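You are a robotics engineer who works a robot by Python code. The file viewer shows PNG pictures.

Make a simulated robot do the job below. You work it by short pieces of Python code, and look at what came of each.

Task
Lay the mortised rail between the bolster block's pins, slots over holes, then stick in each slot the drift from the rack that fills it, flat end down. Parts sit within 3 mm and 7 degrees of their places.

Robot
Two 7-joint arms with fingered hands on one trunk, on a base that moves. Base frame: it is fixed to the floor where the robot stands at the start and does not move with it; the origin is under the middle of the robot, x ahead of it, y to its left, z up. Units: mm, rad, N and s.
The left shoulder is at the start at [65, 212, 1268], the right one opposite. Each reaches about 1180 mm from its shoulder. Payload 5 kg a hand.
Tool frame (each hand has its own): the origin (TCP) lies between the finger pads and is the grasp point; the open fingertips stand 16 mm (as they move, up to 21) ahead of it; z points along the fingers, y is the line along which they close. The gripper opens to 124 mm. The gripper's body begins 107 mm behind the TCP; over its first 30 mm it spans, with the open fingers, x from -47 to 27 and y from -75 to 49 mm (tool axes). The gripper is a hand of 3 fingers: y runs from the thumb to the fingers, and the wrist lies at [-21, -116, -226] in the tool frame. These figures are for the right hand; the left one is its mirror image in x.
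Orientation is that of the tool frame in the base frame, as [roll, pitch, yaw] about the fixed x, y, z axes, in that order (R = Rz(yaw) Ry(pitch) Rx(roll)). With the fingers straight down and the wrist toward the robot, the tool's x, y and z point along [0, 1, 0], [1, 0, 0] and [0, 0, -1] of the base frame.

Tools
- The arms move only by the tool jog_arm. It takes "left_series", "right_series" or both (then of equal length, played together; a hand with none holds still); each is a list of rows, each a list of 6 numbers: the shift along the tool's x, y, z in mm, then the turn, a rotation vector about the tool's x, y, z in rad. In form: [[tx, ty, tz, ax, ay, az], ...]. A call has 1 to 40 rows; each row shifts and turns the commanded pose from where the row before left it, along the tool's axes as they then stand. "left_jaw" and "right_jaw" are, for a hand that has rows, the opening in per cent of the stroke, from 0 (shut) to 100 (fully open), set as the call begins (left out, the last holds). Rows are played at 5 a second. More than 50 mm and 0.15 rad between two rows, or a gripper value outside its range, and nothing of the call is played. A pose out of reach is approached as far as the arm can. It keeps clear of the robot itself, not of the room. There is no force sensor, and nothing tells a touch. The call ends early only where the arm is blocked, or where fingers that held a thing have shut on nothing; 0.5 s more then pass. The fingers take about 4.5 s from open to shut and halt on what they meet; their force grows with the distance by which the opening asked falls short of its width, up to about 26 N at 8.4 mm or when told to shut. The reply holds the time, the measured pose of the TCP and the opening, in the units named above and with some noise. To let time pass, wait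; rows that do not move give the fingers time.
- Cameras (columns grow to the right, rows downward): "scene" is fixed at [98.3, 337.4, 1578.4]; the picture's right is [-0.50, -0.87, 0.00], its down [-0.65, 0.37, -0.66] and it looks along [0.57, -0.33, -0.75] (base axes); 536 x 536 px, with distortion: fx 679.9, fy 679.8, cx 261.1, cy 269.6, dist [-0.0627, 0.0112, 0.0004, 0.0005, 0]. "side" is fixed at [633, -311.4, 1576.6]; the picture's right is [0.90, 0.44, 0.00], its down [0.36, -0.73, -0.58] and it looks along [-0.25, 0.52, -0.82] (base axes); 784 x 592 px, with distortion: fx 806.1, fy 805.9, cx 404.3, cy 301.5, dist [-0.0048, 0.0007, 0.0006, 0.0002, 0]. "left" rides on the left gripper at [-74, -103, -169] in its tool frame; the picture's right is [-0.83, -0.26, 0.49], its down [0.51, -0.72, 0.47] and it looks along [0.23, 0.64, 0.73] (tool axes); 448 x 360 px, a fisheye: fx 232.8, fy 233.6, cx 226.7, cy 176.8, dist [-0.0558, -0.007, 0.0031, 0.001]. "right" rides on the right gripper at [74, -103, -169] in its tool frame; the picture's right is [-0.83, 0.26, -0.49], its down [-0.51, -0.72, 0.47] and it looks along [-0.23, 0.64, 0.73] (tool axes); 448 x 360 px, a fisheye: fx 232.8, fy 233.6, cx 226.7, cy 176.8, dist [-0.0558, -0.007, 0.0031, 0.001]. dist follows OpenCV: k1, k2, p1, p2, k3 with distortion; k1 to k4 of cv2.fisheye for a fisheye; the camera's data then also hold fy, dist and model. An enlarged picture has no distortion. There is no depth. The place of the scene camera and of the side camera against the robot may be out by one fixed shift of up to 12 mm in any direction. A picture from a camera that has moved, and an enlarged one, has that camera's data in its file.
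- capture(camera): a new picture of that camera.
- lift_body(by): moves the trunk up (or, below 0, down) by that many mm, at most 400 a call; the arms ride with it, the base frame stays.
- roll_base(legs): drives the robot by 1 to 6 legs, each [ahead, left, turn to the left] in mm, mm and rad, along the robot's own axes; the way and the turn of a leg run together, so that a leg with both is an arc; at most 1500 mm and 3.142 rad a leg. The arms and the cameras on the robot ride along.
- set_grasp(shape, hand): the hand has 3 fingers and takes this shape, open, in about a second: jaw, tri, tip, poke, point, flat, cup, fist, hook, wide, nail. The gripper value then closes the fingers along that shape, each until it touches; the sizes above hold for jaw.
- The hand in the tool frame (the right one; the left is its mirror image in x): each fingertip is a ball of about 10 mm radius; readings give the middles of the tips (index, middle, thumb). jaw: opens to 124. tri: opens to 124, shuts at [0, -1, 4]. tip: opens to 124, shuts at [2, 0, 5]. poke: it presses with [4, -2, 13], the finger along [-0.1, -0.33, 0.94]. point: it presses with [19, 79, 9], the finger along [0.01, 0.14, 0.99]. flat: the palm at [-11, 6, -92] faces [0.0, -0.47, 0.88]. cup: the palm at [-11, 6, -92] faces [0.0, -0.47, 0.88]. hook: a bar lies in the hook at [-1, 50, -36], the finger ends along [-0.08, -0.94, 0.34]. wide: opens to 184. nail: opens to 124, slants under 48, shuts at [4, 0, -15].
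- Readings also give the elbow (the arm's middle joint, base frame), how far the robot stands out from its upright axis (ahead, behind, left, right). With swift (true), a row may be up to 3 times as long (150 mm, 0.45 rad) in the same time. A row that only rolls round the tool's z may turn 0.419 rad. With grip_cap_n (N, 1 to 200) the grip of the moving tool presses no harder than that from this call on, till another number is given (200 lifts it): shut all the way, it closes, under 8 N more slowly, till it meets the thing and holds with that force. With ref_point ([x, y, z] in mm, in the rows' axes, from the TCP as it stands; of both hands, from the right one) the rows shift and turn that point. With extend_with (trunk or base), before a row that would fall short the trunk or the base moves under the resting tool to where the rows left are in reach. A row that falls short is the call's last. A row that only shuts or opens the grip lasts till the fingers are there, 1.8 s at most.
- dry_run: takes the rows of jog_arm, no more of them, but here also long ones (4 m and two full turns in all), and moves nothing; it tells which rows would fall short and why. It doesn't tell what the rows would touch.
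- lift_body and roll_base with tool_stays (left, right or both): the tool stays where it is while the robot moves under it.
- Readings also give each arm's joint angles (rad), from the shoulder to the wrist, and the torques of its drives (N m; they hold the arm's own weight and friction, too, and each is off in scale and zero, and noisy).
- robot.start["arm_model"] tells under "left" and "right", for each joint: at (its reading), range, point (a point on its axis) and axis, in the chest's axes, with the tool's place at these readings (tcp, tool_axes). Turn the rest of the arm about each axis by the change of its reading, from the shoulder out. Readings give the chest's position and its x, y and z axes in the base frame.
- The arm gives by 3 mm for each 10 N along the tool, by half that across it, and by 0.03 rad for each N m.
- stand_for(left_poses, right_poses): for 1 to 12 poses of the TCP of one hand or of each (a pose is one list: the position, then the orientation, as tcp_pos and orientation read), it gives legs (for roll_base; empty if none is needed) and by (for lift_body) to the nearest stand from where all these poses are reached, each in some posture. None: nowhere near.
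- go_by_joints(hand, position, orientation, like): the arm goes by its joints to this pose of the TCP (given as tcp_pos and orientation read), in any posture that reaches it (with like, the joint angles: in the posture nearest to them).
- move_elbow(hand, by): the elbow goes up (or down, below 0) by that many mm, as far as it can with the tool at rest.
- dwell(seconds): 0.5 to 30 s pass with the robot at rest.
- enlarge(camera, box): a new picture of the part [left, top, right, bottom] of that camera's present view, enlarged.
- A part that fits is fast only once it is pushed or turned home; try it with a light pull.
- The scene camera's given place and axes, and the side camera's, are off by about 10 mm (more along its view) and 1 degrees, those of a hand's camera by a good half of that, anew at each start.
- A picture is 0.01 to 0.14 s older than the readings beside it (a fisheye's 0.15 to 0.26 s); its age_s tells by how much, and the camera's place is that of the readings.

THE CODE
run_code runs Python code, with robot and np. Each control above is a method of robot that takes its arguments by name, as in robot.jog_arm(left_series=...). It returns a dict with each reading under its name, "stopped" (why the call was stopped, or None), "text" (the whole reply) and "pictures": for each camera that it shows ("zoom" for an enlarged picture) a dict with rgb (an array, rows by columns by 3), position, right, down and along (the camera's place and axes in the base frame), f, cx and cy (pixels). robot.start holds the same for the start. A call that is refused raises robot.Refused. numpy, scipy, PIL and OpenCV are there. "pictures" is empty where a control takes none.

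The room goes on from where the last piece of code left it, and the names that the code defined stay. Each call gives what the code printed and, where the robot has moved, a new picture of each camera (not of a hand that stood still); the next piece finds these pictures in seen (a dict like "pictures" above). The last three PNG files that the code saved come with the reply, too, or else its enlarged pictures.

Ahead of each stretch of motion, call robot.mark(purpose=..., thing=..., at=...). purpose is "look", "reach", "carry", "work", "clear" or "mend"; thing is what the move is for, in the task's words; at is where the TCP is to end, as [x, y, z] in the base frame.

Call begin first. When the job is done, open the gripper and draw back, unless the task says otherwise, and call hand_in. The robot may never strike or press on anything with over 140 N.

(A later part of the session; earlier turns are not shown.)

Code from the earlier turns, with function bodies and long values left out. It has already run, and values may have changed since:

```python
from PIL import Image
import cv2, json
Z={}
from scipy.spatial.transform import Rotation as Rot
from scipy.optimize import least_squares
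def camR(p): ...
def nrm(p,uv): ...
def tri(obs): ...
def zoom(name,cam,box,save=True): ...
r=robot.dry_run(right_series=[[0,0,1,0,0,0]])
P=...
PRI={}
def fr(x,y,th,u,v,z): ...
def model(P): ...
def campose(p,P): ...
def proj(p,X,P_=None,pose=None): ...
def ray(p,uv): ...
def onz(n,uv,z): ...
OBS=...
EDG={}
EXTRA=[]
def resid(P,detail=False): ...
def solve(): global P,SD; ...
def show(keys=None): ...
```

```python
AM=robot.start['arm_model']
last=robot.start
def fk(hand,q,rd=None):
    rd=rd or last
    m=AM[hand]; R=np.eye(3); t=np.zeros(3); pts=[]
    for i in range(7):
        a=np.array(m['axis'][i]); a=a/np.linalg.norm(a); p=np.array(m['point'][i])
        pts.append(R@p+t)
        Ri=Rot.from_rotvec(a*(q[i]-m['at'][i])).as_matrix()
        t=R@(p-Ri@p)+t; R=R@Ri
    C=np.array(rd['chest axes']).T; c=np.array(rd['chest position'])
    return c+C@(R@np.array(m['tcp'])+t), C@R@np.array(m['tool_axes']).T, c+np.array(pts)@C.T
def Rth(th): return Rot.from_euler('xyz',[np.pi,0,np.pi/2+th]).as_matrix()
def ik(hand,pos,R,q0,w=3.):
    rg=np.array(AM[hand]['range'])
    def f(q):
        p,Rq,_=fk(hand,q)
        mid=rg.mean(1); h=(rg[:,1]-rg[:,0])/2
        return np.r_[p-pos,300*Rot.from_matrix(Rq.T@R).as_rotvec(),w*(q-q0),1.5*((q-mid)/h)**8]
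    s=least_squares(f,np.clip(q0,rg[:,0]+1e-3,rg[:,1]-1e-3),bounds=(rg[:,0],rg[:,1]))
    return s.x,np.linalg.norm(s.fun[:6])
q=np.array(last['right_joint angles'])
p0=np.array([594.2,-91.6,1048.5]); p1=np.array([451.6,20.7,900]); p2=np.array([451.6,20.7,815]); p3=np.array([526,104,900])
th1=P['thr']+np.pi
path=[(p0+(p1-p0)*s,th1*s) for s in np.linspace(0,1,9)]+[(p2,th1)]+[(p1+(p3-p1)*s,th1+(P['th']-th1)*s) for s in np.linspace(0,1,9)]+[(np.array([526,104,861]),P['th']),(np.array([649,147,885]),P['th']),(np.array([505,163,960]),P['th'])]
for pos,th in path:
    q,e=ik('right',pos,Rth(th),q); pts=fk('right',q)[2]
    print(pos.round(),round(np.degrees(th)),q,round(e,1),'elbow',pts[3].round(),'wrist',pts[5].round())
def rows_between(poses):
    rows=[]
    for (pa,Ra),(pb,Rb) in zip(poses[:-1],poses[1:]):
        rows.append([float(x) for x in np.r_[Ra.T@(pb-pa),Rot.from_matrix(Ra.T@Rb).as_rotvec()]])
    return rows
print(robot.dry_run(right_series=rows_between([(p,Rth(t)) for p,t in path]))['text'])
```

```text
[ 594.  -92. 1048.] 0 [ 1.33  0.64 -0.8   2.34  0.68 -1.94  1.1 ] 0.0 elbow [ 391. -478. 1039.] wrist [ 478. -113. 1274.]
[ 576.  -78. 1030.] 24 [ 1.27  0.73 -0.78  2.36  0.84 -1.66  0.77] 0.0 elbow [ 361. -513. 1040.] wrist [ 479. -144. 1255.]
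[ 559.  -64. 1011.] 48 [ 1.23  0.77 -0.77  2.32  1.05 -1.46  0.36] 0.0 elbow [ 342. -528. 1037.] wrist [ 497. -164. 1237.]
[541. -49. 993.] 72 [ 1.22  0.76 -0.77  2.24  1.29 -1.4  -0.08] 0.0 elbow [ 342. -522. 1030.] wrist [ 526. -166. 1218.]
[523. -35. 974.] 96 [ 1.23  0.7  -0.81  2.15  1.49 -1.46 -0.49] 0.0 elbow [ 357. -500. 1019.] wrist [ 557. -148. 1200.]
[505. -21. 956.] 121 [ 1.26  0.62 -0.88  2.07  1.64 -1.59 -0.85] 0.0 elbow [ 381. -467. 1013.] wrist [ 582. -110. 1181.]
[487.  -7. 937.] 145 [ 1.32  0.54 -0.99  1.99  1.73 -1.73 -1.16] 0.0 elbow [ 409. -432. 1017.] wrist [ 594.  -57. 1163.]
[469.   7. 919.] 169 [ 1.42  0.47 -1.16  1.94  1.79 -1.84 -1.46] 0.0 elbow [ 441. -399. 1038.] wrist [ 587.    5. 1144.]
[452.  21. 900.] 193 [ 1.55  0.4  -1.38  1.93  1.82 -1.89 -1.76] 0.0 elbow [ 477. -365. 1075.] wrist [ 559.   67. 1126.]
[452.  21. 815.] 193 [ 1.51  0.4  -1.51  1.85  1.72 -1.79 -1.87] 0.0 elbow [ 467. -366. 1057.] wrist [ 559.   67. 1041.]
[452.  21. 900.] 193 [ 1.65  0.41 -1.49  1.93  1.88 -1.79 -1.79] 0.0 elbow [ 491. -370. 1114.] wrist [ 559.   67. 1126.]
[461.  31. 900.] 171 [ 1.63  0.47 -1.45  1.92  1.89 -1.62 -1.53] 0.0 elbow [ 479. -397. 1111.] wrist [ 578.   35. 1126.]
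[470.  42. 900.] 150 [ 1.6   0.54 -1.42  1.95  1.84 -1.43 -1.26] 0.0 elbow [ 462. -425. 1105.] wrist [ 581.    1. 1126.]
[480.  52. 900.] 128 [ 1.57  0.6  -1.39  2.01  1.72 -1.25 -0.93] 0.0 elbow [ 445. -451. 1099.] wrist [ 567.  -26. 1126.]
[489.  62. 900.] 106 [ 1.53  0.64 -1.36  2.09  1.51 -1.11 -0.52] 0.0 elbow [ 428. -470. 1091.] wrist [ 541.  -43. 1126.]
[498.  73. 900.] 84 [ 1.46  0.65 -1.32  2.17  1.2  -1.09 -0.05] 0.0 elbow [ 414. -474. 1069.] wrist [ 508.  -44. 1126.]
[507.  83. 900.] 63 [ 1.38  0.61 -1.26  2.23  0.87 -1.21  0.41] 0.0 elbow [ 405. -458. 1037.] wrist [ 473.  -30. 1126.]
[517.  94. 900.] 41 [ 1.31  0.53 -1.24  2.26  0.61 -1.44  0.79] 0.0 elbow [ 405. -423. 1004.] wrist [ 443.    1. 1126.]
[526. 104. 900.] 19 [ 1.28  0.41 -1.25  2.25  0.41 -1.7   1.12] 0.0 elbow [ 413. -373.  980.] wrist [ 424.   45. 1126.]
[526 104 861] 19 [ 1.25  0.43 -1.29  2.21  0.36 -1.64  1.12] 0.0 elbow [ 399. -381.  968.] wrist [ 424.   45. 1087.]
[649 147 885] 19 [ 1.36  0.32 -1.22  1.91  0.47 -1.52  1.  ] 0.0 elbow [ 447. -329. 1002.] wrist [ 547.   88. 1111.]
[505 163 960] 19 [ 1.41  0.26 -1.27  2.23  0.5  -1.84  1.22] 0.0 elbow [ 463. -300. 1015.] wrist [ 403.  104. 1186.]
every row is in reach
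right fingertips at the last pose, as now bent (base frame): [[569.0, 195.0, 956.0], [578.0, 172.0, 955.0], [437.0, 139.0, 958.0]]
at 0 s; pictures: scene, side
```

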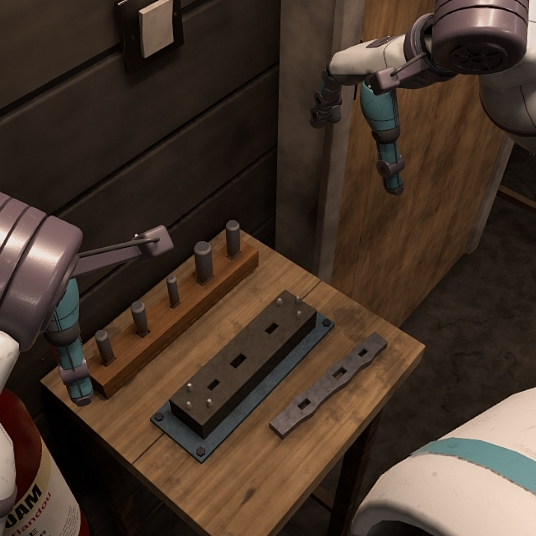

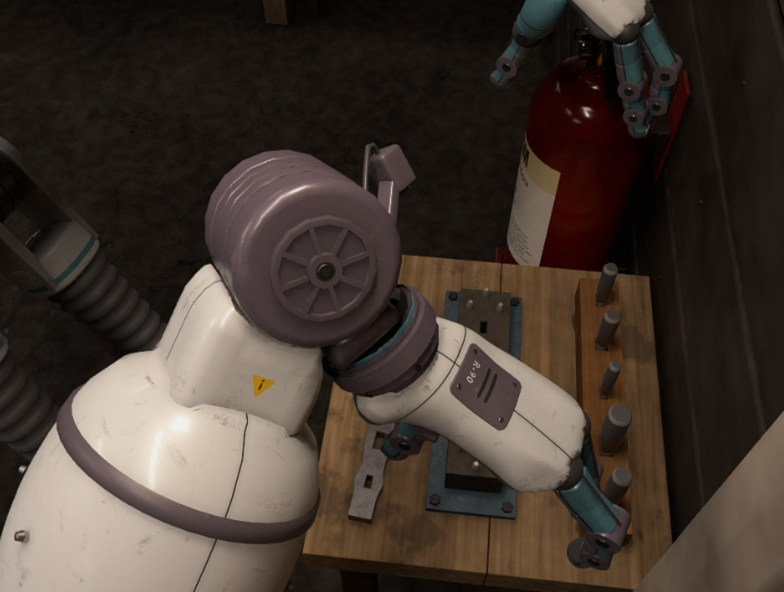

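```python
def rect(n,x,y,th,z,ur,vr,s=5,grid=10):
    # picture right = -v, picture down = -u
    vs=np.arange(vr[1],vr[0],-1/s); us=np.arange(ur[1],ur[0],-1/s)
    V,U=np.meshgrid(vs,us); c,sn=np.cos(th),np.sin(th)
    X=np.stack([x+c*U-sn*V,y+sn*U+c*V,np.full_like(U,z)],-1)
    uv=proj(Z[n],X.reshape(-1,3)).reshape(*U.shape,2).astype(np.float32)
    im=cv2.remap(Z[n]['rgb'],uv[...,0],uv[...,1],cv2.INTER_CUBIC)
    im=(255*(im/255.)**0.7).astype(np.uint8)
    if grid:
        ov=im.copy()
        for v in np.arange(np.ceil(vr[0]/grid)*grid,vr[1],grid):
            k=int(round((vr[1]-v)*s)); cv2.line(ov,(k,0),(k,im.shape[0]),(0,255,0),1); cv2.putText(im,str(int(v)),(k+2,10),0,.35,(255,255,0)); cv2.putText(ov,str(int(v)),(k+2,10),0,.35,(255,255,0))
        for u in np.arange(np.ceil(ur[0]/grid)*grid,ur[1],grid):
            k=int(round((ur[1]-u)*s)); cv2.line(ov,(0,k),(im.shape[1],k),(0,255,0),1)
        im=cv2.addWeighted(im,.75,ov,.25,0)
    return im
a=rect('s_rail',P['rx'],P['ry'],P['thr'],P['zr'],(-25,25),(-115,115))
b=rect('s_block',P['bx'],P['by'],P['th'],P['zb'],(-32,32),(-115,115))
Image.fromarray(np.vstack([b,a])).save('rect.png')
def toB(X):
    d=np.asarray(X)[...,:2]-[P['bx'],P['by']]; c,s=np.cos(P['th']),np.sin(P['th'])
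    return np.stack([c*d[...,0]+s*d[...,1],-s*d[...,0]+c*d[...,1],np.asarray(X)[...,2]],-1)
o2,d2=ray(Z['side0'],(710,502))
for uv in [(279,100),(330,150),(343,150),(505,170)]:
    o,d=ray(Z['scene0'],uv)
    t=np.linalg.solve(np.array([d[:2],-d2[:2]]).T,(o2-o)[:2]); print(uv,o+t[0]*d,toB(o+t[0]*d))
for uv in [(400,312),(465,252),(476,252)]: X=onz('scene0',uv,0); print('door foot',X,toB(X))
X=onz('l_all',(60,240),0); print('wall foot',X,toB(X))
zoom('s_p1','scene',[165,360,255,450]); zoom('s_p2','scene',[245,275,335,365]);
```

```text
(279, 100) [ 728.07  -62.55 1044.59] [ 135.37 -224.53 1044.59]
(330, 150) [ 702.09 -133.86  949.69] [  87.18 -283.16  949.69]
(343, 150) [ 695.46 -152.07  946.89] [  74.88 -298.14  946.89]
(505, 170) [ 602.63 -406.88  868.29] [ -97.31 -507.65  868.29]
door foot [ 916.67 -610.5    -0.  ] [ 131.29 -804.01   -0.  ]
door foot [ 999.92 -931.93    0.  ] [  103.05 -1134.84     0.  ]
door foot [ 982.4  -962.02    0.  ] [   76.53 -1157.41     0.  ]
wall foot [ 680.09 1560.28    0.  ] [ 629.09 1322.12    0.  ]
at 0 s; pictures: rect.png, s_p1.png, s_p2.png
```

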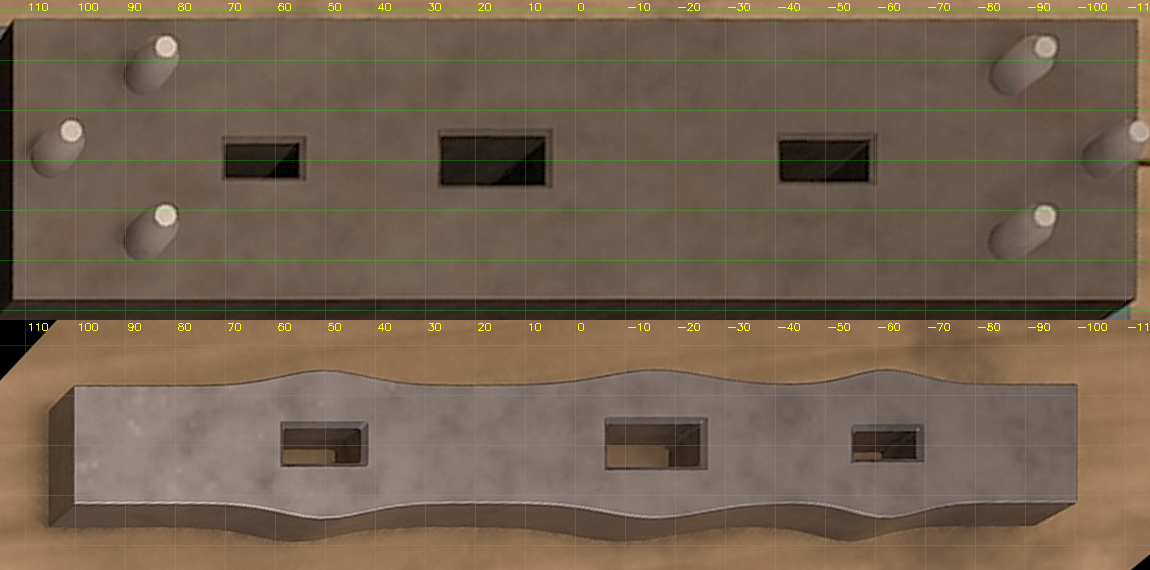

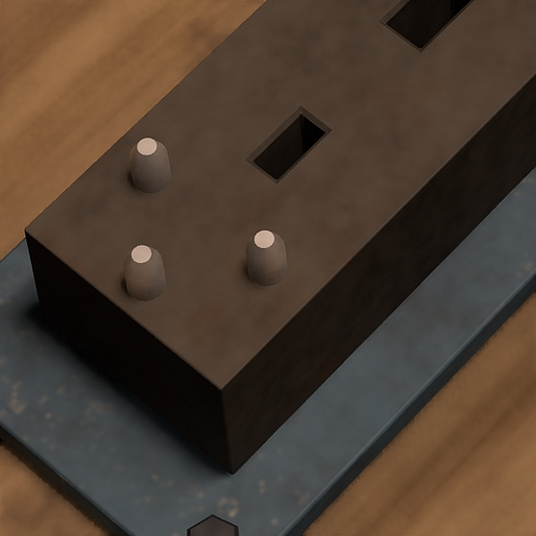

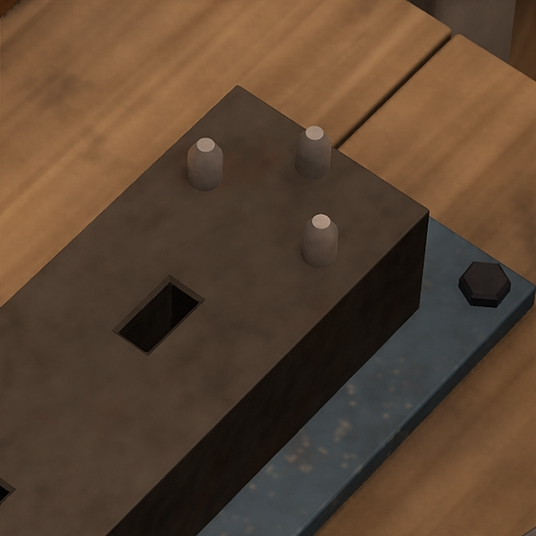

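```python
cmd=[np.array([594.0,-91.7,1049.0]),Rth(0)]
LOG=[]; shot=0
def after(r):
    global last,shot
    last=r; shot+=1; LOG.append((shot,cmd[0].copy(),cmd[1].copy(),r))
    Rm=Rot.from_euler('xyz',r['right_orientation']).as_matrix()
    print('shot',shot,'t',r['time'],'stopped',r['stopped'],'cmd',cmd[0],'meas-cmd',np.array(r['right_tcp_pos'])-cmd[0],'rot err mrad',1e3*Rot.from_matrix(Rm@cmd[1].T).as_rotvec())
    print(' gap',r['right_finger_gap'],r['right_fingertips'],'q',r['right_joint angles'],'tq',r['right_joint torques'],'elbow',r['right_elbow'],'chest',r['chest position'],'left',r['left_tcp_pos'])
def zoom(name,cam,box,save=True):
    r=robot.enlarge(camera=cam,box=[float(b) for b in box])
    p=r['pictures']['zoom']; p['cam']=cam; p['shot']=shot; Z[name]=p
    if save: Image.fromarray(p['rgb']).save(name+'.png')
    return p
def play(poses,**kw):
    global cmd
    rows=rows_between([tuple(cmd)]+poses)
    r=robot.jog_arm(right_series=rows,**kw)
    cmd=[poses[-1][0].copy(),poses[-1][1].copy()]
    after(r); return r
def trap(n,a=0.2):
    t=(np.arange(n)+.5)/n; v=np.minimum(1,np.minimum(t,1-t)/a); return np.cumsum(v)/v.sum()
sm=lambda s:(lambda x:x*x*(3-2*x))(np.clip(s,0,1))
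g=fr(P['rx'],P['ry'],P['thr'],0,8,862.)
th1=P['thr']+np.pi
poses=[]
for s in trap(29):
    k=1-(1-s)**2
    pos=cmd[0]+(g-cmd[0])*np.array([k,k,sm(s)*.6+.4*s])
    poses.append((pos,Rth(th1*s)))
print(min(np.linalg.norm((p+R@[-21,-116,-226])[:2]-[700,-134]) for p,R in poses))
d=robot.dry_run(right_series=rows_between([tuple(cmd)]+poses)); print(d['text'])
if 'every row is in reach' in d['text']:
    robot.mark(purpose='reach',thing='mortised rail',at=[float(g[0]),float(g[1]),816.])
    r=play(poses,right_jaw=38); print(r['text'])
```

```text
161.9761882153491
every row is in reach
right fingertips at the last pose, as now bent (base frame): [[383.0, 3.0, 858.0], [376.0, 28.0, 857.0], [520.0, 45.0, 860.0]]
shot 1 t 6.1 stopped None cmd [449.79  28.51 862.  ] meas-cmd [-1.39 -0.01 -0.3 ] rot err mrad [ 1.11 -0.35 -0.01]
 gap 47.1 [[8.5, 33.0, 4.9], [-14.9, 32.5, 4.7], [-0.4, -35.4, 3.6]] q [1.604, 0.394, -1.524, 1.888, 1.815, -1.766, -1.819] tq [40.05, -2.12, 19.25, 4.58, 0.45, -0.9, -0.09] elbow [483.4, -363.1, 1093.9] chest [46.0, -0.0, 1277.4] left [514.6, 312.9, 1053.5]
time: 6.1
left_tcp_pos: [514.6, 312.9, 1053.5]
left_orientation: [-3.139, 0.0, 1.573]
left_finger_gap: 123.6
left_shape: jaw
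left_fingertips: [[-9.3, 71.6, 3.9], [15.9, 71.2, 5.3], [0.2, -72.6, 2.3]]
left_joint angles: [0.688, 1.11, -0.042, 2.51, 0.956, -1.662, 0.829]
left_joint torques: [18.0, 23.71, 11.41, 2.48, -0.76, 0.82, 0.13]
left_elbow: [151.7, 639.5, 1070.7]
right_tcp_pos: [448.4, 28.5, 861.7]
right_orientation: [-3.141, 0.001, -1.344]
right_finger_gap: 47.1
right_shape: jaw
right_fingertips: [[8.5, 33.0, 4.9], [-14.9, 32.5, 4.7], [-0.4, -35.4, 3.6]]
right_joint angles: [1.604, 0.394, -1.524, 1.888, 1.815, -1.766, -1.819]
right_joint torques: [40.05, -2.12, 19.25, 4.58, 0.45, -0.9, -0.09]
right_elbow: [483.4, -363.1, 1093.9]
right joints allow a turn about the tool's z of: [3.491, -1.571]
trunk travel left (down, up): [-461.0, 103.0]
robot x, y, heading: [0.2, 0.7, 0.003]
stands out: [651.0, 260.0, 735.0, 432.0]
chest position: [46.0, -0.0, 1277.4]
chest axes: [[0.9098, 0.0, -0.415], [0.0, 1.0, -0.0001], [0.415, 0.0001, 0.9098]]
at 6 s; pictures: scene, right, side
```

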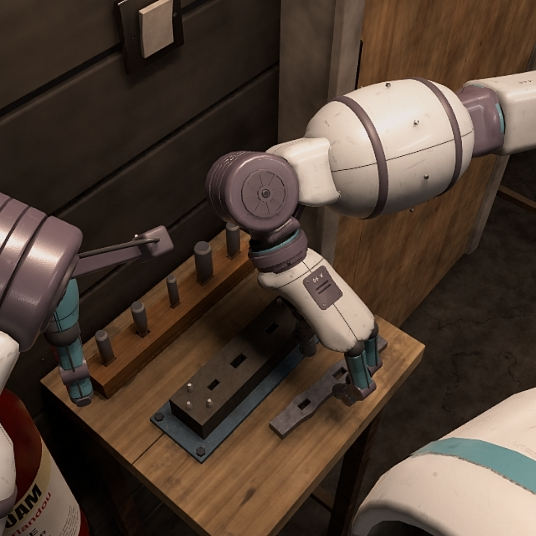

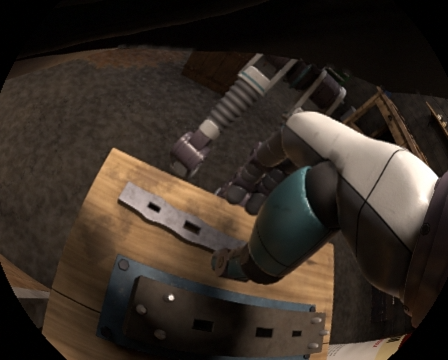

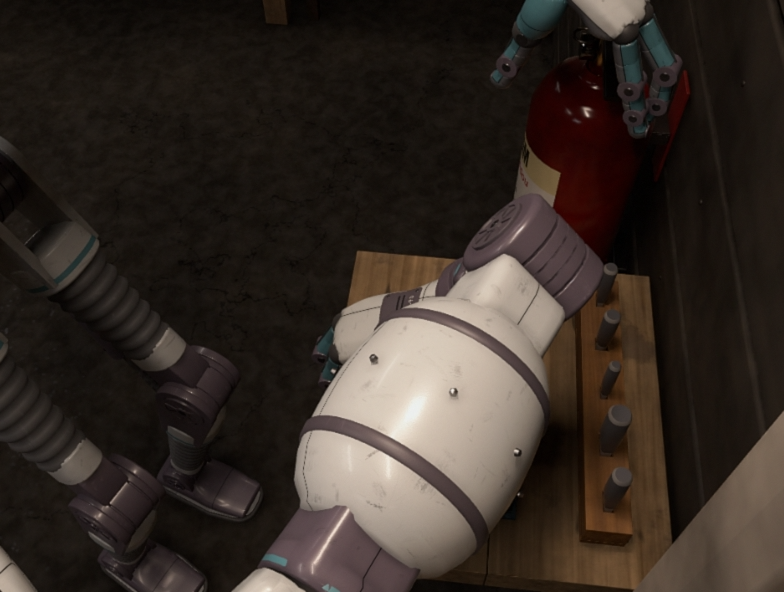

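```python
p=zoom('r1_a','right',[105,145,245,285]); print(p['position'], cmd[1].T@(p['position']-cmd[0]))
zoom('r1_b','right',[105,240,225,360])
zoom('r1_c','right',[230,250,340,360]);
```

```text
[ 565.8  -20.  1030.7] [  73.36 -102.13 -168.7 ]
at 6 s; pictures: r1_a.png, r1_b.png, r1_c.png
```

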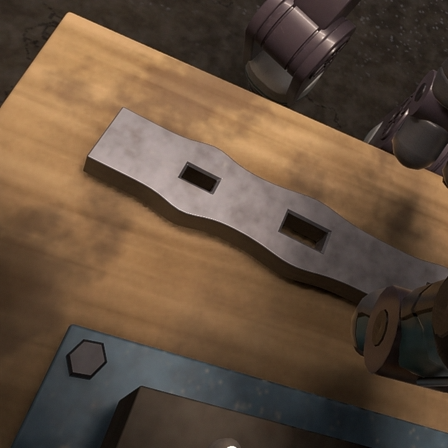

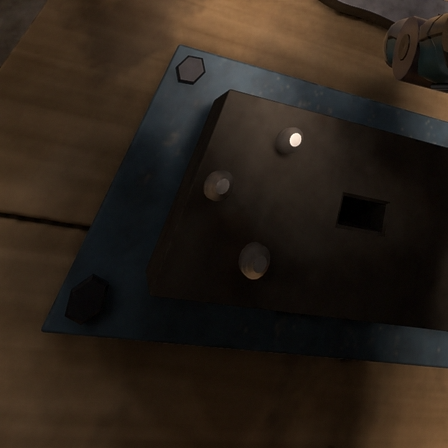

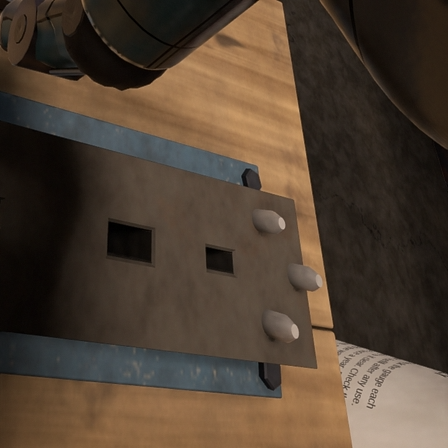

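```python
zoom('s1_f','scene',[285,315,390,420])
zoom('r1_f','right',[195,175,305,285])
r=robot.capture(camera='left'); Image.fromarray(r['pictures']['left']['rgb']).save('l1.png'); print(r['pictures']['left']['position'])
```

```text
[ 411.4  239.8 1224.3]
at 6 s; pictures: s1_f.png, r1_f.png, l1.png
```

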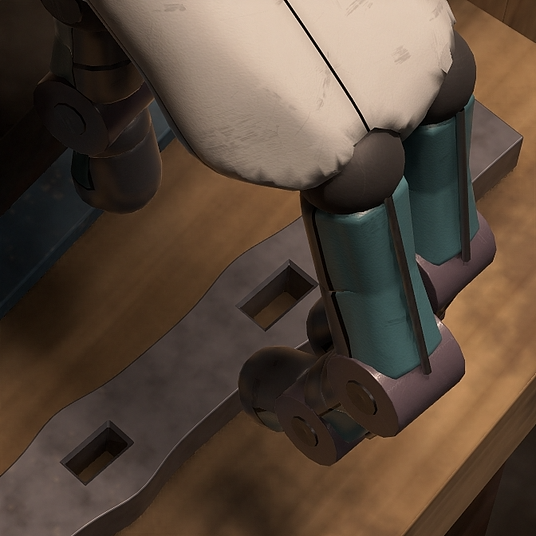

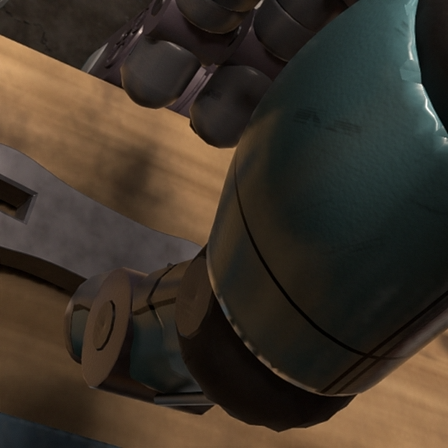

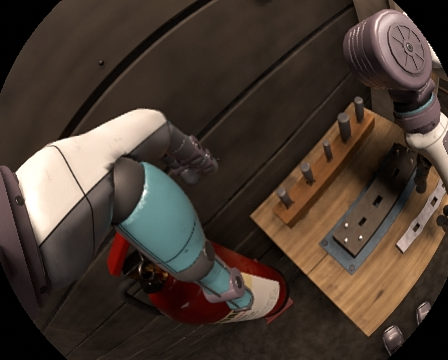

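```python
def blob(n,seed,tol=12,rad=40):
    im=cv2.GaussianBlur(Z[n]['rgb'],(0,0),0.6).astype(float); x,y=int(round(seed[0])),int(round(seed[1]))
    c=np.median(im[y-1:y+2,x-1:x+2].reshape(-1,3),0)
    m=(np.abs(im-c).mean(2)<tol).astype(np.uint8)
    _,lab=cv2.connectedComponents(m,connectivity=4); ys,xs=np.nonzero(lab==lab[y,x])
    return (round(float(xs.mean()),1),round(float(ys.mean()),1)),len(xs)
OBS['r1_a']=dict(rRn=(123,106),rRf=(87,155),RRf=(84,172),qRn=(70,324),tRn=(67,12),bRn=(141,386),s1Rn=(187,161),s1Rf=(178,178),s1Lf=(214,194),s1Ln=(222,178),s2Rn=(287,209),s2Rf=(278,231),s2Lf=(324,252),s2Ln=(332,230))
OBS['r1_b']=dict(qRn=(178,45),qRf=(42,331),bRn=(230,90),pRn=(295,139.5),pRe=(222,185))
OBS['r1_c']=dict(pLn=(281,224),pLe=(318.5,282.5),pLf=(295,331.5),bLn=(294,198),bLf=(316,368),qLf=(282,398),qLn=(257,167),h1Rn=(205,243),h1Rf=(205,271),h1Lf=(236,275),h1Ln=(234,249))
OBS['s_p1']=dict(pLf=(147,146),pLe=(141,254),pLn=(264,239),bLf=(25,231),bLn=(222,389),BLn=(232,475),h1Lf=(246,160),h1Ln=(277,184),h1Rn=(332,130),h1Rf=(301,106))
OBS['s_p2']=dict(pRf=(205.5,144.5),pRe=(315,133),pRn=(321,221.5),bRf=(238,85),bRn=(429,213),BRn=(419,309),h3Lf=(112,331),h3Ln=(147,355),h3Rn=(205,299),h3Rf=(171,275))
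for n in OBS:
    for k in OBS[n]:
        if k[0]=='p' and n!='r1_b':
            c,a=blob(n,OBS[n][k],22)
            if np.hypot(*(np.array(c)-OBS[n][k]))<1.5: OBS[n][k]=c
def addshot(cam,s,sp=0.5,sr=0.001):
    for k in range(6):
        P[f'{cam}_s{s}_{k}']=0.; PRI[f'{cam}_s{s}_{k}']=(0,sp if k<3 else sr)
addshot('right',0); addshot('right',1)
solve(); show()
for n,d in resid(P,True).items(): print(n,{k:v for k,v in d.items() if np.abs(v).max()>1.5})
def tips(r,pos,R): return pos+np.array(r['right_fingertips'])@R.T
def overlay(n,balls=(),segs=(),pts=(),gam=0.6,sc=1):
    p=Z[n]; im=(255*(p['rgb']/255.)**gam).astype(np.uint8); o,R=campose(p,P)
    if sc!=1: im=cv2.resize(im,None,fx=sc,fy=sc,interpolation=cv2.INTER_CUBIC)
    T=lambda uv:(((uv+.5)*sc-.5)*16).round().astype(np.int32)
    for c,rad in balls:
        d=(c-o)/np.linalg.norm(c-o); a=np.cross(d,[0,0,1]); a/=np.linalg.norm(a); b=np.cross(d,a); t=np.linspace(0,2*np.pi,40)[:,None]
        cv2.polylines(im,[T(proj(p,c+rad*(a*np.cos(t)+b*np.sin(t))))],True,(0,255,0),1,cv2.LINE_AA,4)
    for s in segs: cv2.polylines(im,[T(proj(p,np.array(s)))],False,(0,255,255),1,cv2.LINE_AA,4)
    for x in pts: cv2.circle(im,tuple(int(v) for v in T(proj(p,x))),24,(255,0,0),-1,cv2.LINE_AA,4)
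    return im
def hcat(ims):
    h=max(i.shape[0] for i in ims); return np.hstack([np.pad(i,((0,h-i.shape[0]),(0,0),(0,0))) for i in ims])
def sv(im,n='o.png'): Image.fromarray(im).save(n)
tp=[(c,10) for c in tips(last,cmd[0]+[-.9,.3,-.3],cmd[1])]
tp0=[(c,10) for c in tips(robot.start,np.array([594,-91.3,1049]),Rth(0))]
sv(hcat([overlay('s1_f',tp),overlay('r1_f',tp),overlay('s_rh',tp0)]))
```

```text
cost 97.12138289400863 497
bx=524.5(0.64), by=104.3(0.77), th=0.3422(0.0035), zb=844.8(3.3), bw=27.9(0.15), bl=111.9(0.53), qw=44.8(0.24), ql=134.9(0.66), zq=806.6(3.4), zp=857.1(3.2), pe=104.8(0.5), pu=16.5(0.11), pv=86.2(0.41), h1=62.1(0.31), h2=15.4(0.28), h3=-50.3(0.27), hw1=4.4(0.069), hw2=5.4(0.26), hw3=5.0(0.11), hl1=8.4(0.084), hl2=11.3(0.27), hl3=10.0(0.12), kx=647.6(1.1), ky=147.5(1.1), thk=0.3437(0.0041), zk=834.0(3.4), kw=21.9(0.33), kl=150.6(0.82), rx=450.5(0.63), ry=20.8(0.59), thr=0.2313(0.0037), zr=813.0(3.3), rw=11.7(0.11), rl=100.0(0.49), s1=-62.1(0.34), s2=-16.1(0.2), s3=50.0(0.33), sw1=3.7(0.14), sw2=5.1(0.14), sw3=4.4(0.17), sl1=7.3(0.14), sl2=10.2(0.15), sl3=8.7(0.18), tu0=-159.6(0.94), tu1=198.5(1.1), tv0=-190.2(0.99), tv1=189.1(1.2), zt=799.0(3.4), d1x=606.9(1.2), d1y=260.8(1.5), d1z=895.3(3.2), d2x=627.5(1.1), d2y=204.1(1.3), d2z=892.6(3.2), d3x=647.5(1), d3y=147.5(1.1), d3z=892.8(3.2), d4x=667.0(0.98), d4y=91.2(0.94), d4z=903.4(3.2), d5x=687.4(0.98), d5y=34.4(0.86), d5z=899.0(3.2), scene0=7.8(2.7), scene1=0.2837(2.8), scene2=5.2(3.7), scene3=-0.0138(0.0026), scene4=0.0009(0.003), scene5=0.0017(0.003), side0=1.7(2), side1=2.2(2.3), side2=-6.4(3.3), side3=0.0029(0.002), side4=0.0058(0.0027), side5=0.0067(0.0031), left0=1.9(1.9), left1=1.4(1.9), left2=-1.8(2.3), left3=0.0010(0.0031), left4=0.0043(0.0028), left5=-0.0054(0.0031), right0=-1.4(1.5), right1=-0.7402(1.5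), right2=-3.9(2.1), right3=0.0019(0.0025), right4=-0.0055(0.0024), right5=0.0084(0.0028), right_s0_0=-0.0192(0.5), right_s0_1=-0.0477(0.49), right_s0_2=-0.0299(0.49), right_s0_3=0.0016(0.00096), right_s0_4=-0.0011(0.00097), right_s0_5=-0.0021(0.00094), right_s1_0=-0.0085(0.5), right_s1_1=0.0326(0.49), right_s1_2=-0.0093(0.49), right_s1_3=-0.0015(0.00095), right_s1_4=0.0010(0.00096), right_s1_5=0.0024(0.00093)
r_rack {'pLe': [0.5, 1.8]}
l_rack {}
r_f {}
d_near {'qRn': [0.2, -1.8]}
s_p2 {'bRn': [-0.2, -2.6]}
d_rack {}
d_far {}
r_block {'rRn': [0.4, -1.8], 'qLn': [-0.4, 1.9], 'tRn': [1.6, -2.8]}
r1_b {}
r1_c {'pLe': [0.0, -2.1], 'bLn': [-1.1, 1.6], 'h1Lf': [0.2, 2.4]}
s_p1 {'bLf': [-0.4, -1.9]}
s_rail {}
s_block {'bRf': [-1.6, 0.1], 'qLn': [-1.9, -0.3]}
l_block {'bLn': [-1.9, -0.6]}
s_rack {}
r1_a {'RRf': [-0.3, -1.6], 's2Lf': [-0.8, 1.9]}
l_all {}
at 6 s; pictures: o.png
```

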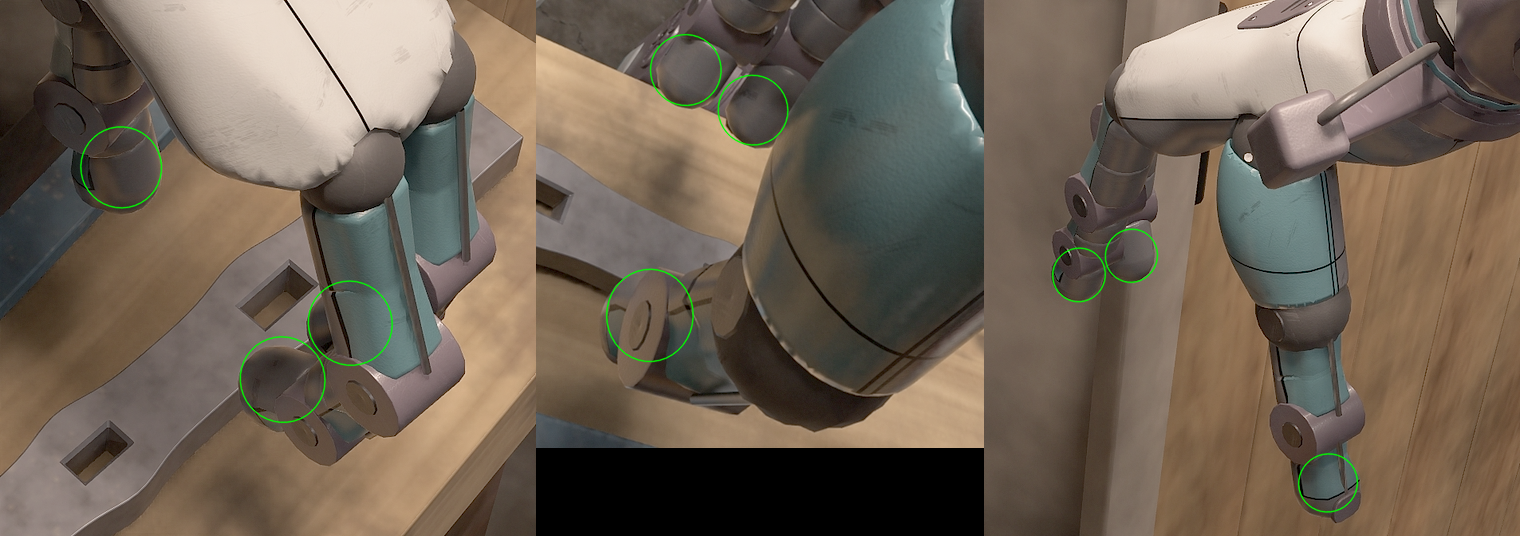

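```python
print(Rot.from_matrix((Rth(0).T@camR(Z['right0'])).T@(cmd[1].T@camR(Z['r1_a']))).as_rotvec()*1e3)
FULL={}
def zat(name,cam,X,size,save=False):
    p=robot.capture(camera=cam)['pictures'][cam]; p['cam']=cam; p['shot']=shot; FULL[cam]=p
    H,W=p['rgb'].shape[:2]; u,v=proj(p,np.array(X,float)); w=size; h=size*(H/W if cam=='side' else 1)
    l=np.clip(u-w/2,0,W-w); t=np.clip(v-h/2,0,H-h)
    return zoom(name,cam,[round(l),round(t),round(l+w),round(t+h)],save)
zat('s1_g','scene',cmd[0],89); zat('l1_g','left',cmd[0],74); zat('r1_g','right',tp[1][0],74)
sv(hcat([overlay(n,(),gam=.5,sc=1) for n in['s1_g','l1_g','r1_g']]),'o1.png')
sv(hcat([overlay(n,tp,gam=.5,sc=1) for n in['s1_g','l1_g','r1_g']]),'o2.png')
```

```text
[ 0.39  0.43 -0.73]
at 6 s; pictures: o1.png, o2.png
```

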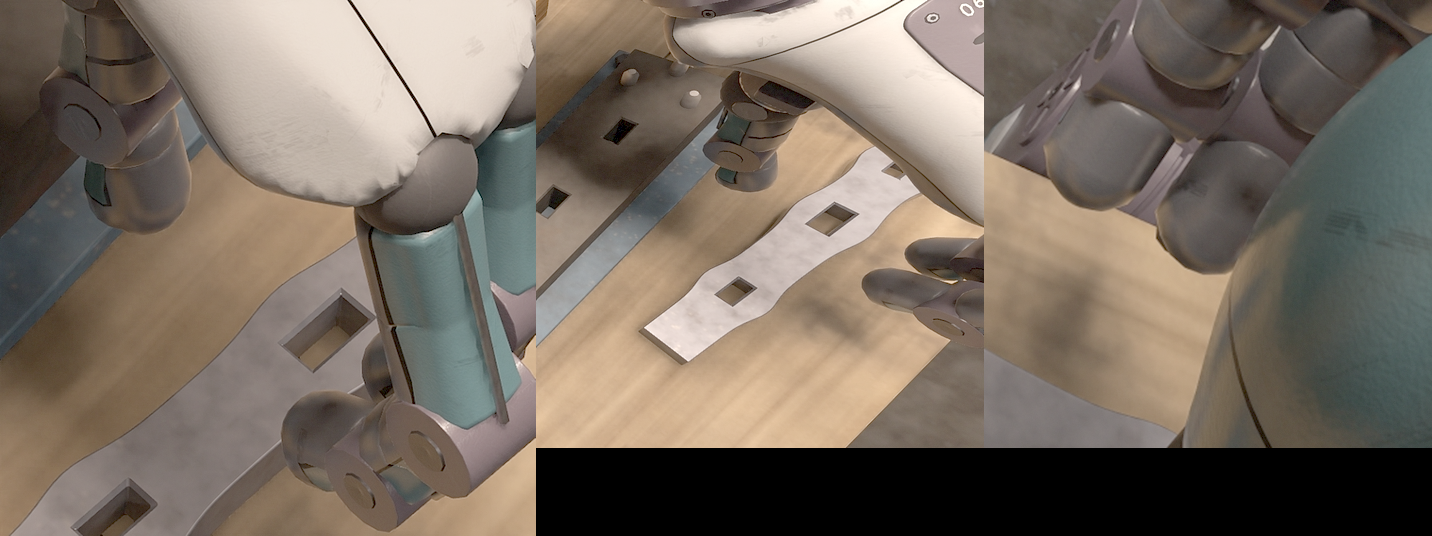

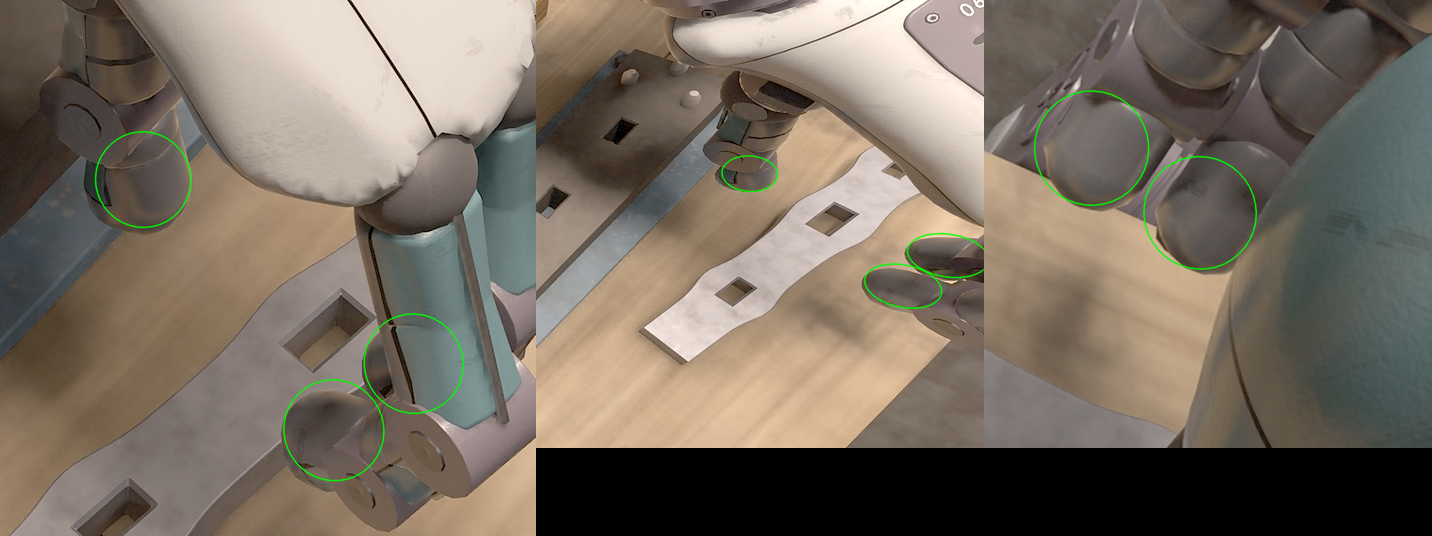

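```python
SIL=[('s1_g',2,[(190,175),(184,205),(165,228),(140,234),(112,229),(96,215)]),('s1_g',1,[(328,391),(300,398),(285,418),(281,440),(287,461)]),('s1_g',0,[(363,362),(366,385)]),
('l1_g',2,[(242,175),(229,189),(209,192),(189,187)]),('l1_g',1,[(326,283),(336,271),(357,268),(336,300)]),('l1_g',0,[(369,250),(379,240),(399,237),(379,267)]),
('r1_g',0,[(61,150),(68,182),(91,204),(116,210),(144,202)]),('r1_g',1,[(173,215),(191,260),(221,274),(246,269)])]
TP1=tips(last,cmd[0]+[-.3,-.6,-.3],cmd[1])
for k in range(3): P[f'T1{k}']=0.; PRI[f'T1{k}']=(0,.5)
for i in range(3):
    for k in range(3): P[f'F{i}{k}']=0.; PRI[f'F{i}{k}']=(0,.35)
P['radf']=10.;P['radt']=11.;PRI['radf']=(10,.5);PRI['radt']=(11,.5)
def silres(P):
    out=[]
    for n,i,pts in SIL:
        o,R=campose(Z[n],P); c=TP1[i]+[P[f'T1{k}']+P[f'F{i}{k}'] for k in range(3)]
        d=np.array([nrm(Z[n],uv) for uv in pts])@R.T; d/=np.linalg.norm(d,axis=1)[:,None]
        out+=list((np.linalg.norm(np.cross(c-o,d),axis=1)-P['radt' if i==2 else 'radf'])/.4)
    return np.array(out)
EXTRA[:]=[silres]
for s in (0,1):
    for k in range(3,6): PRI[f'right_s{s}_{k}']=(0,.002)
solve(); show(); print(silres(P)*.4)
```

```text
cost 99.87350112559623 559
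bx=523.9(0.53), by=102.6(0.56), th=0.3465(0.003), zb=845.6(0.64), bw=27.7(0.12), bl=111.2(0.38), qw=44.5(0.18), ql=134.1(0.47), zq=807.7(0.72), zp=857.8(0.64), pe=104.2(0.36), pu=16.4(0.091), pv=85.7(0.3), h1=61.7(0.23), h2=15.4(0.27), h3=-50.0(0.22), hw1=4.4(0.067), hw2=5.4(0.26), hw3=4.9(0.11), hl1=8.4(0.079), hl2=11.3(0.26), hl3=10.0(0.12), kx=646.1(0.95), ky=146.0(0.89), thk=0.3482(0.0037), zk=835.0(0.95), kw=21.8(0.32), kl=149.7(0.65), rx=450.8(0.45), ry=19.2(0.43), thr=0.2355(0.0032), zr=814.0(0.66), rw=11.6(0.1), rl=99.4(0.35), s1=-61.8(0.27), s2=-16.0(0.19), s3=49.8(0.27), sw1=3.7(0.14), sw2=5.1(0.14), sw3=4.4(0.17), sl1=7.2(0.14), sl2=10.2(0.15), sl3=8.6(0.18), tu0=-158.4(0.74), tu1=197.4(0.87), tv0=-189.0(0.74), tv1=188.0(1), zt=800.2(0.79), d1x=604.8(1), d1y=258.5(1.1), d1z=895.9(0.89), d2x=625.7(0.94), d2y=202.3(0.99), d2z=893.2(0.91), d3x=645.8(0.89), d3y=146.2(0.89), d3z=893.3(0.92), d4x=665.5(0.87), d4y=90.3(0.83), d4z=903.9(0.9), d5x=686.0(0.89), d5y=33.8(0.82), d5z=899.5(0.9), scene0=9.4(2.3), scene1=1.3(2.1), scene2=10.7(3), scene3=-0.0125(0.0023), scene4=0.0004(0.0027), scene5=-0.0022(0.0026), side0=2.2(2), side1=3.8(1.8), side2=-2.8(2.8), side3=0.0032(0.002), side4=0.0039(0.0025), side5=0.0027(0.0027), left0=5.1(1.5), left1=1.4(1.2), left2=-1.3(1.4), left3=-0.0003(0.0026), left4=0.0030(0.0027), left5=-0.0091(0.0027), right0=-1.9(0.75), right1=-1.7(0.78), right2=-2.9(0.96), right3=0.0022(0.0026), right4=-0.0071(0.0024), right5=0.0020(0.0026), right_s0_0=0.1871(0.48), right_s0_1=0.1433(0.48), right_s0_2=0.2733(0.46), right_s0_3=0.0026(0.0017), right_s0_4=-0.0011(0.0017), right_s0_5=-0.0048(0.0016), right_s1_0=-0.2259(0.48), right_s1_1=-0.1771(0.48), right_s1_2=-0.3026(0.46), right_s1_3=-0.0023(0.0017), right_s1_4=0.0003(0.0017), right_s1_5=0.0051(0.0016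), T10=-0.2699(0.42), T11=0.7236(0.42), T12=0.0600(0.49), F00=0.0460(0.26), F01=0.1649(0.25), F02=-0.0015(0.3), F10=-0.3147(0.26), F11=0.4161(0.25), F12=-0.0985(0.3), F20=0.1364(0.3), F21=-0.2264(0.27), F22=0.1294(0.33), radf=9.3(0.21), radt=11.0(0.23)
[ 0.04 -0.13  0.26 -0.03  0.27  0.13 -0.1   0.03 -0.26 -0.23 -0.12 -0.33 -0.33  0.47 -0.28 -0.69 -0.09 -0.   -0.06 -0.07  0.49  0.13  0.14 -0.23 -0.16 -0.11
 -0.07  0.09  0.28  0.45 -0.3  -0.1   0.27  0.19]
at 6 s; pictures: none, as the robot has not moved
```

```python
def line(pos,R,n,a=0.3,start=None):
    p0,R0=start or cmd; rv=Rot.from_matrix(R0.T@R).as_rotvec()
    return [(p0+(np.array(pos,float)-p0)*s,R0@Rot.from_rotvec(rv*s).as_matrix()) for s in trap(n,a)]
def grip(j,n=1,**kw): return play([tuple(cmd)]*n,right_jaw=j,**kw)
g=np.array([449.1,26.8,816.0])
robot.mark(purpose='reach',thing='mortised rail',at=g.tolist())
r=play(line(g,Rth(P['thr']+np.pi-0.003),7))
if r['stopped'] is None and abs(r['right_tcp_pos'][2]-816)<2.5:
    grip(0)
zat('s2_g','scene',cmd[0],150); zat('l2_g','left',cmd[0],74); zat('r2_g','right',cmd[0],180)
M=model(P)
def railsegs(M): return [[M[k] for k in('rLn','rLf','rRf','rRn','rLn')]]+[[M['s'+i+k] for k in('Ln','Lf','Rf','Rn','Ln')] for i in '123']
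sv(hcat([overlay(n,segs=railsegs(M)) for n in['s2_g','l2_g','r2_g']]))
```

```text
shot 2 t 7.8 stopped None cmd [449.1  26.8 816. ] meas-cmd [0.  0.2 0.8] rot err mrad [3.06 0.12 2.26]
 gap 47.0 [[7.7, 34.1, 5.7], [-14.9, 32.5, 4.7], [-0.4, -35.4, 3.6]] q [1.569, 0.391, -1.569, 1.848, 1.756, -1.733, -1.871] tq [38.93, -0.96, 18.32, 4.96, 0.11, -0.86, -0.07] elbow [480.7, -358.5, 1076.4] chest [47.1, -0.4, 1276.3] left [514.6, 312.9, 1054.0]
shot 3 t 9.8 stopped None cmd [449.1  26.8 816. ] meas-cmd [-2.  -0.9 -0.2] rot err mrad [2.78 1.27 2.26]
 gap 17.9 [[6.1, 17.4, 5.3], [-16.6, 18.0, 4.6], [0.4, -19.6, 2.5]] q [1.569, 0.391, -1.569, 1.85, 1.758, -1.735, -1.871] tq [39.13, -2.98, 18.42, 5.02, 0.33, -0.57, -0.16] elbow [480.6, -361.1, 1076.5] chest [47.3, -0.8, 1276.2] left [514.8, 312.6, 1053.9]
at 10 s; pictures: scene, right, side, o.png
```

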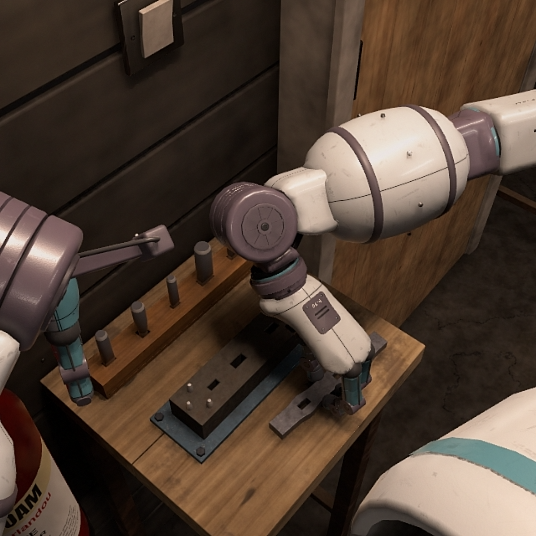

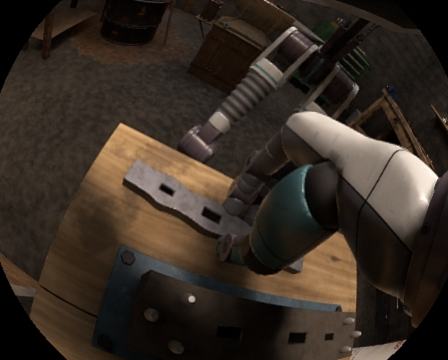

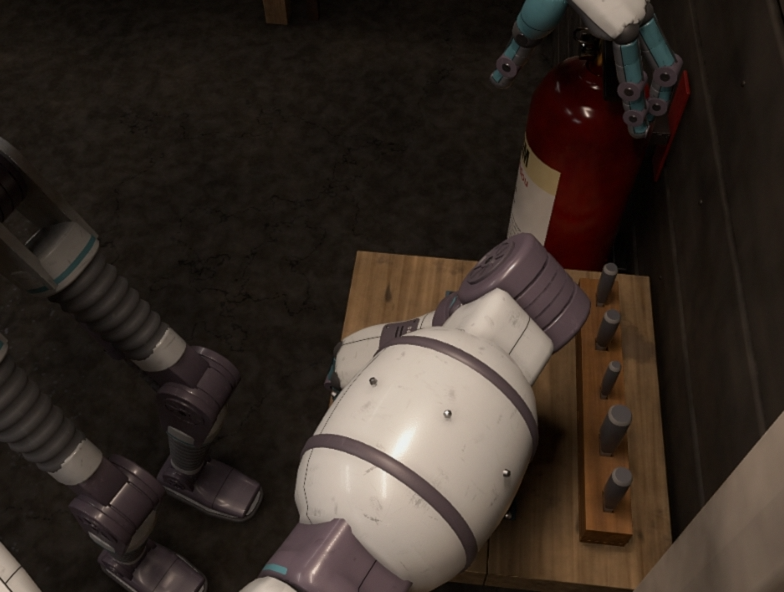

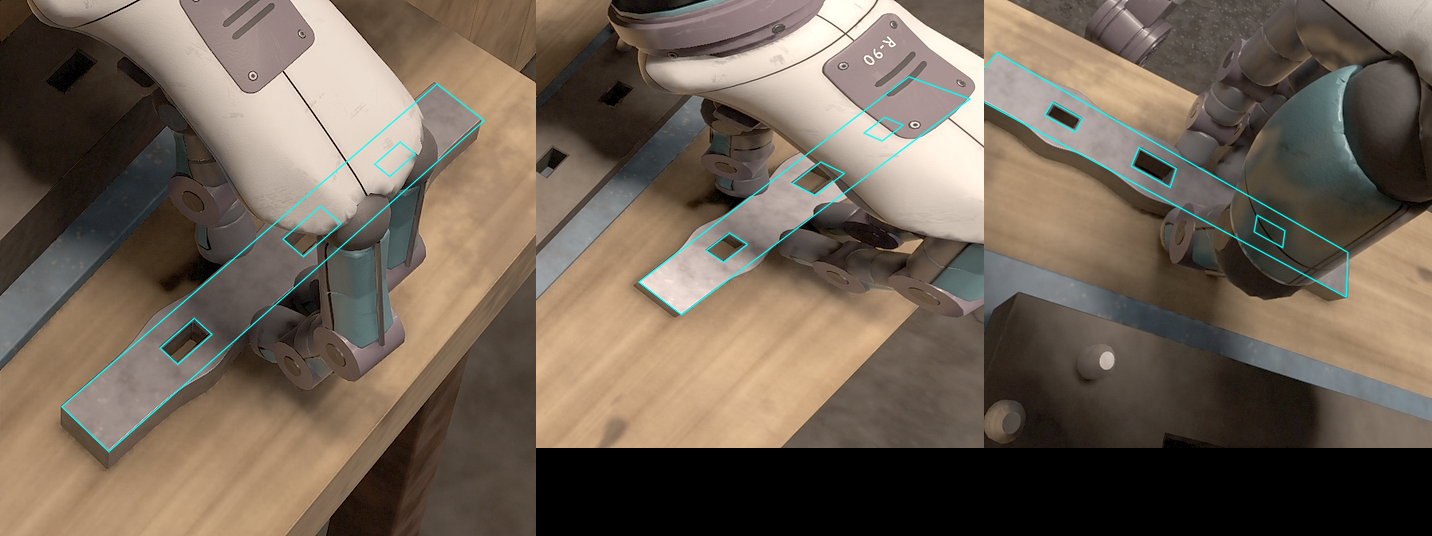

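```python
zat('s2_h','scene',cmd[0],89); zat('l2_h','left',cmd[0],50); zat('r2_h','right',cmd[0],80)
tp=[(c,rad) for c,rad in zip(tips(last,cmd[0]+[-.6,0,-.2],cmd[1]),(9.3,9.3,11))]
sv(hcat([overlay(n,(),gam=.5) for n in['s2_h','l2_h','r2_h']]),'o1.png')
sv(hcat([overlay(n,tp,gam=.5) for n in['s2_h','l2_h','r2_h']]),'o2.png')
```

```text
at 10 s; pictures: o1.png, o2.png
```

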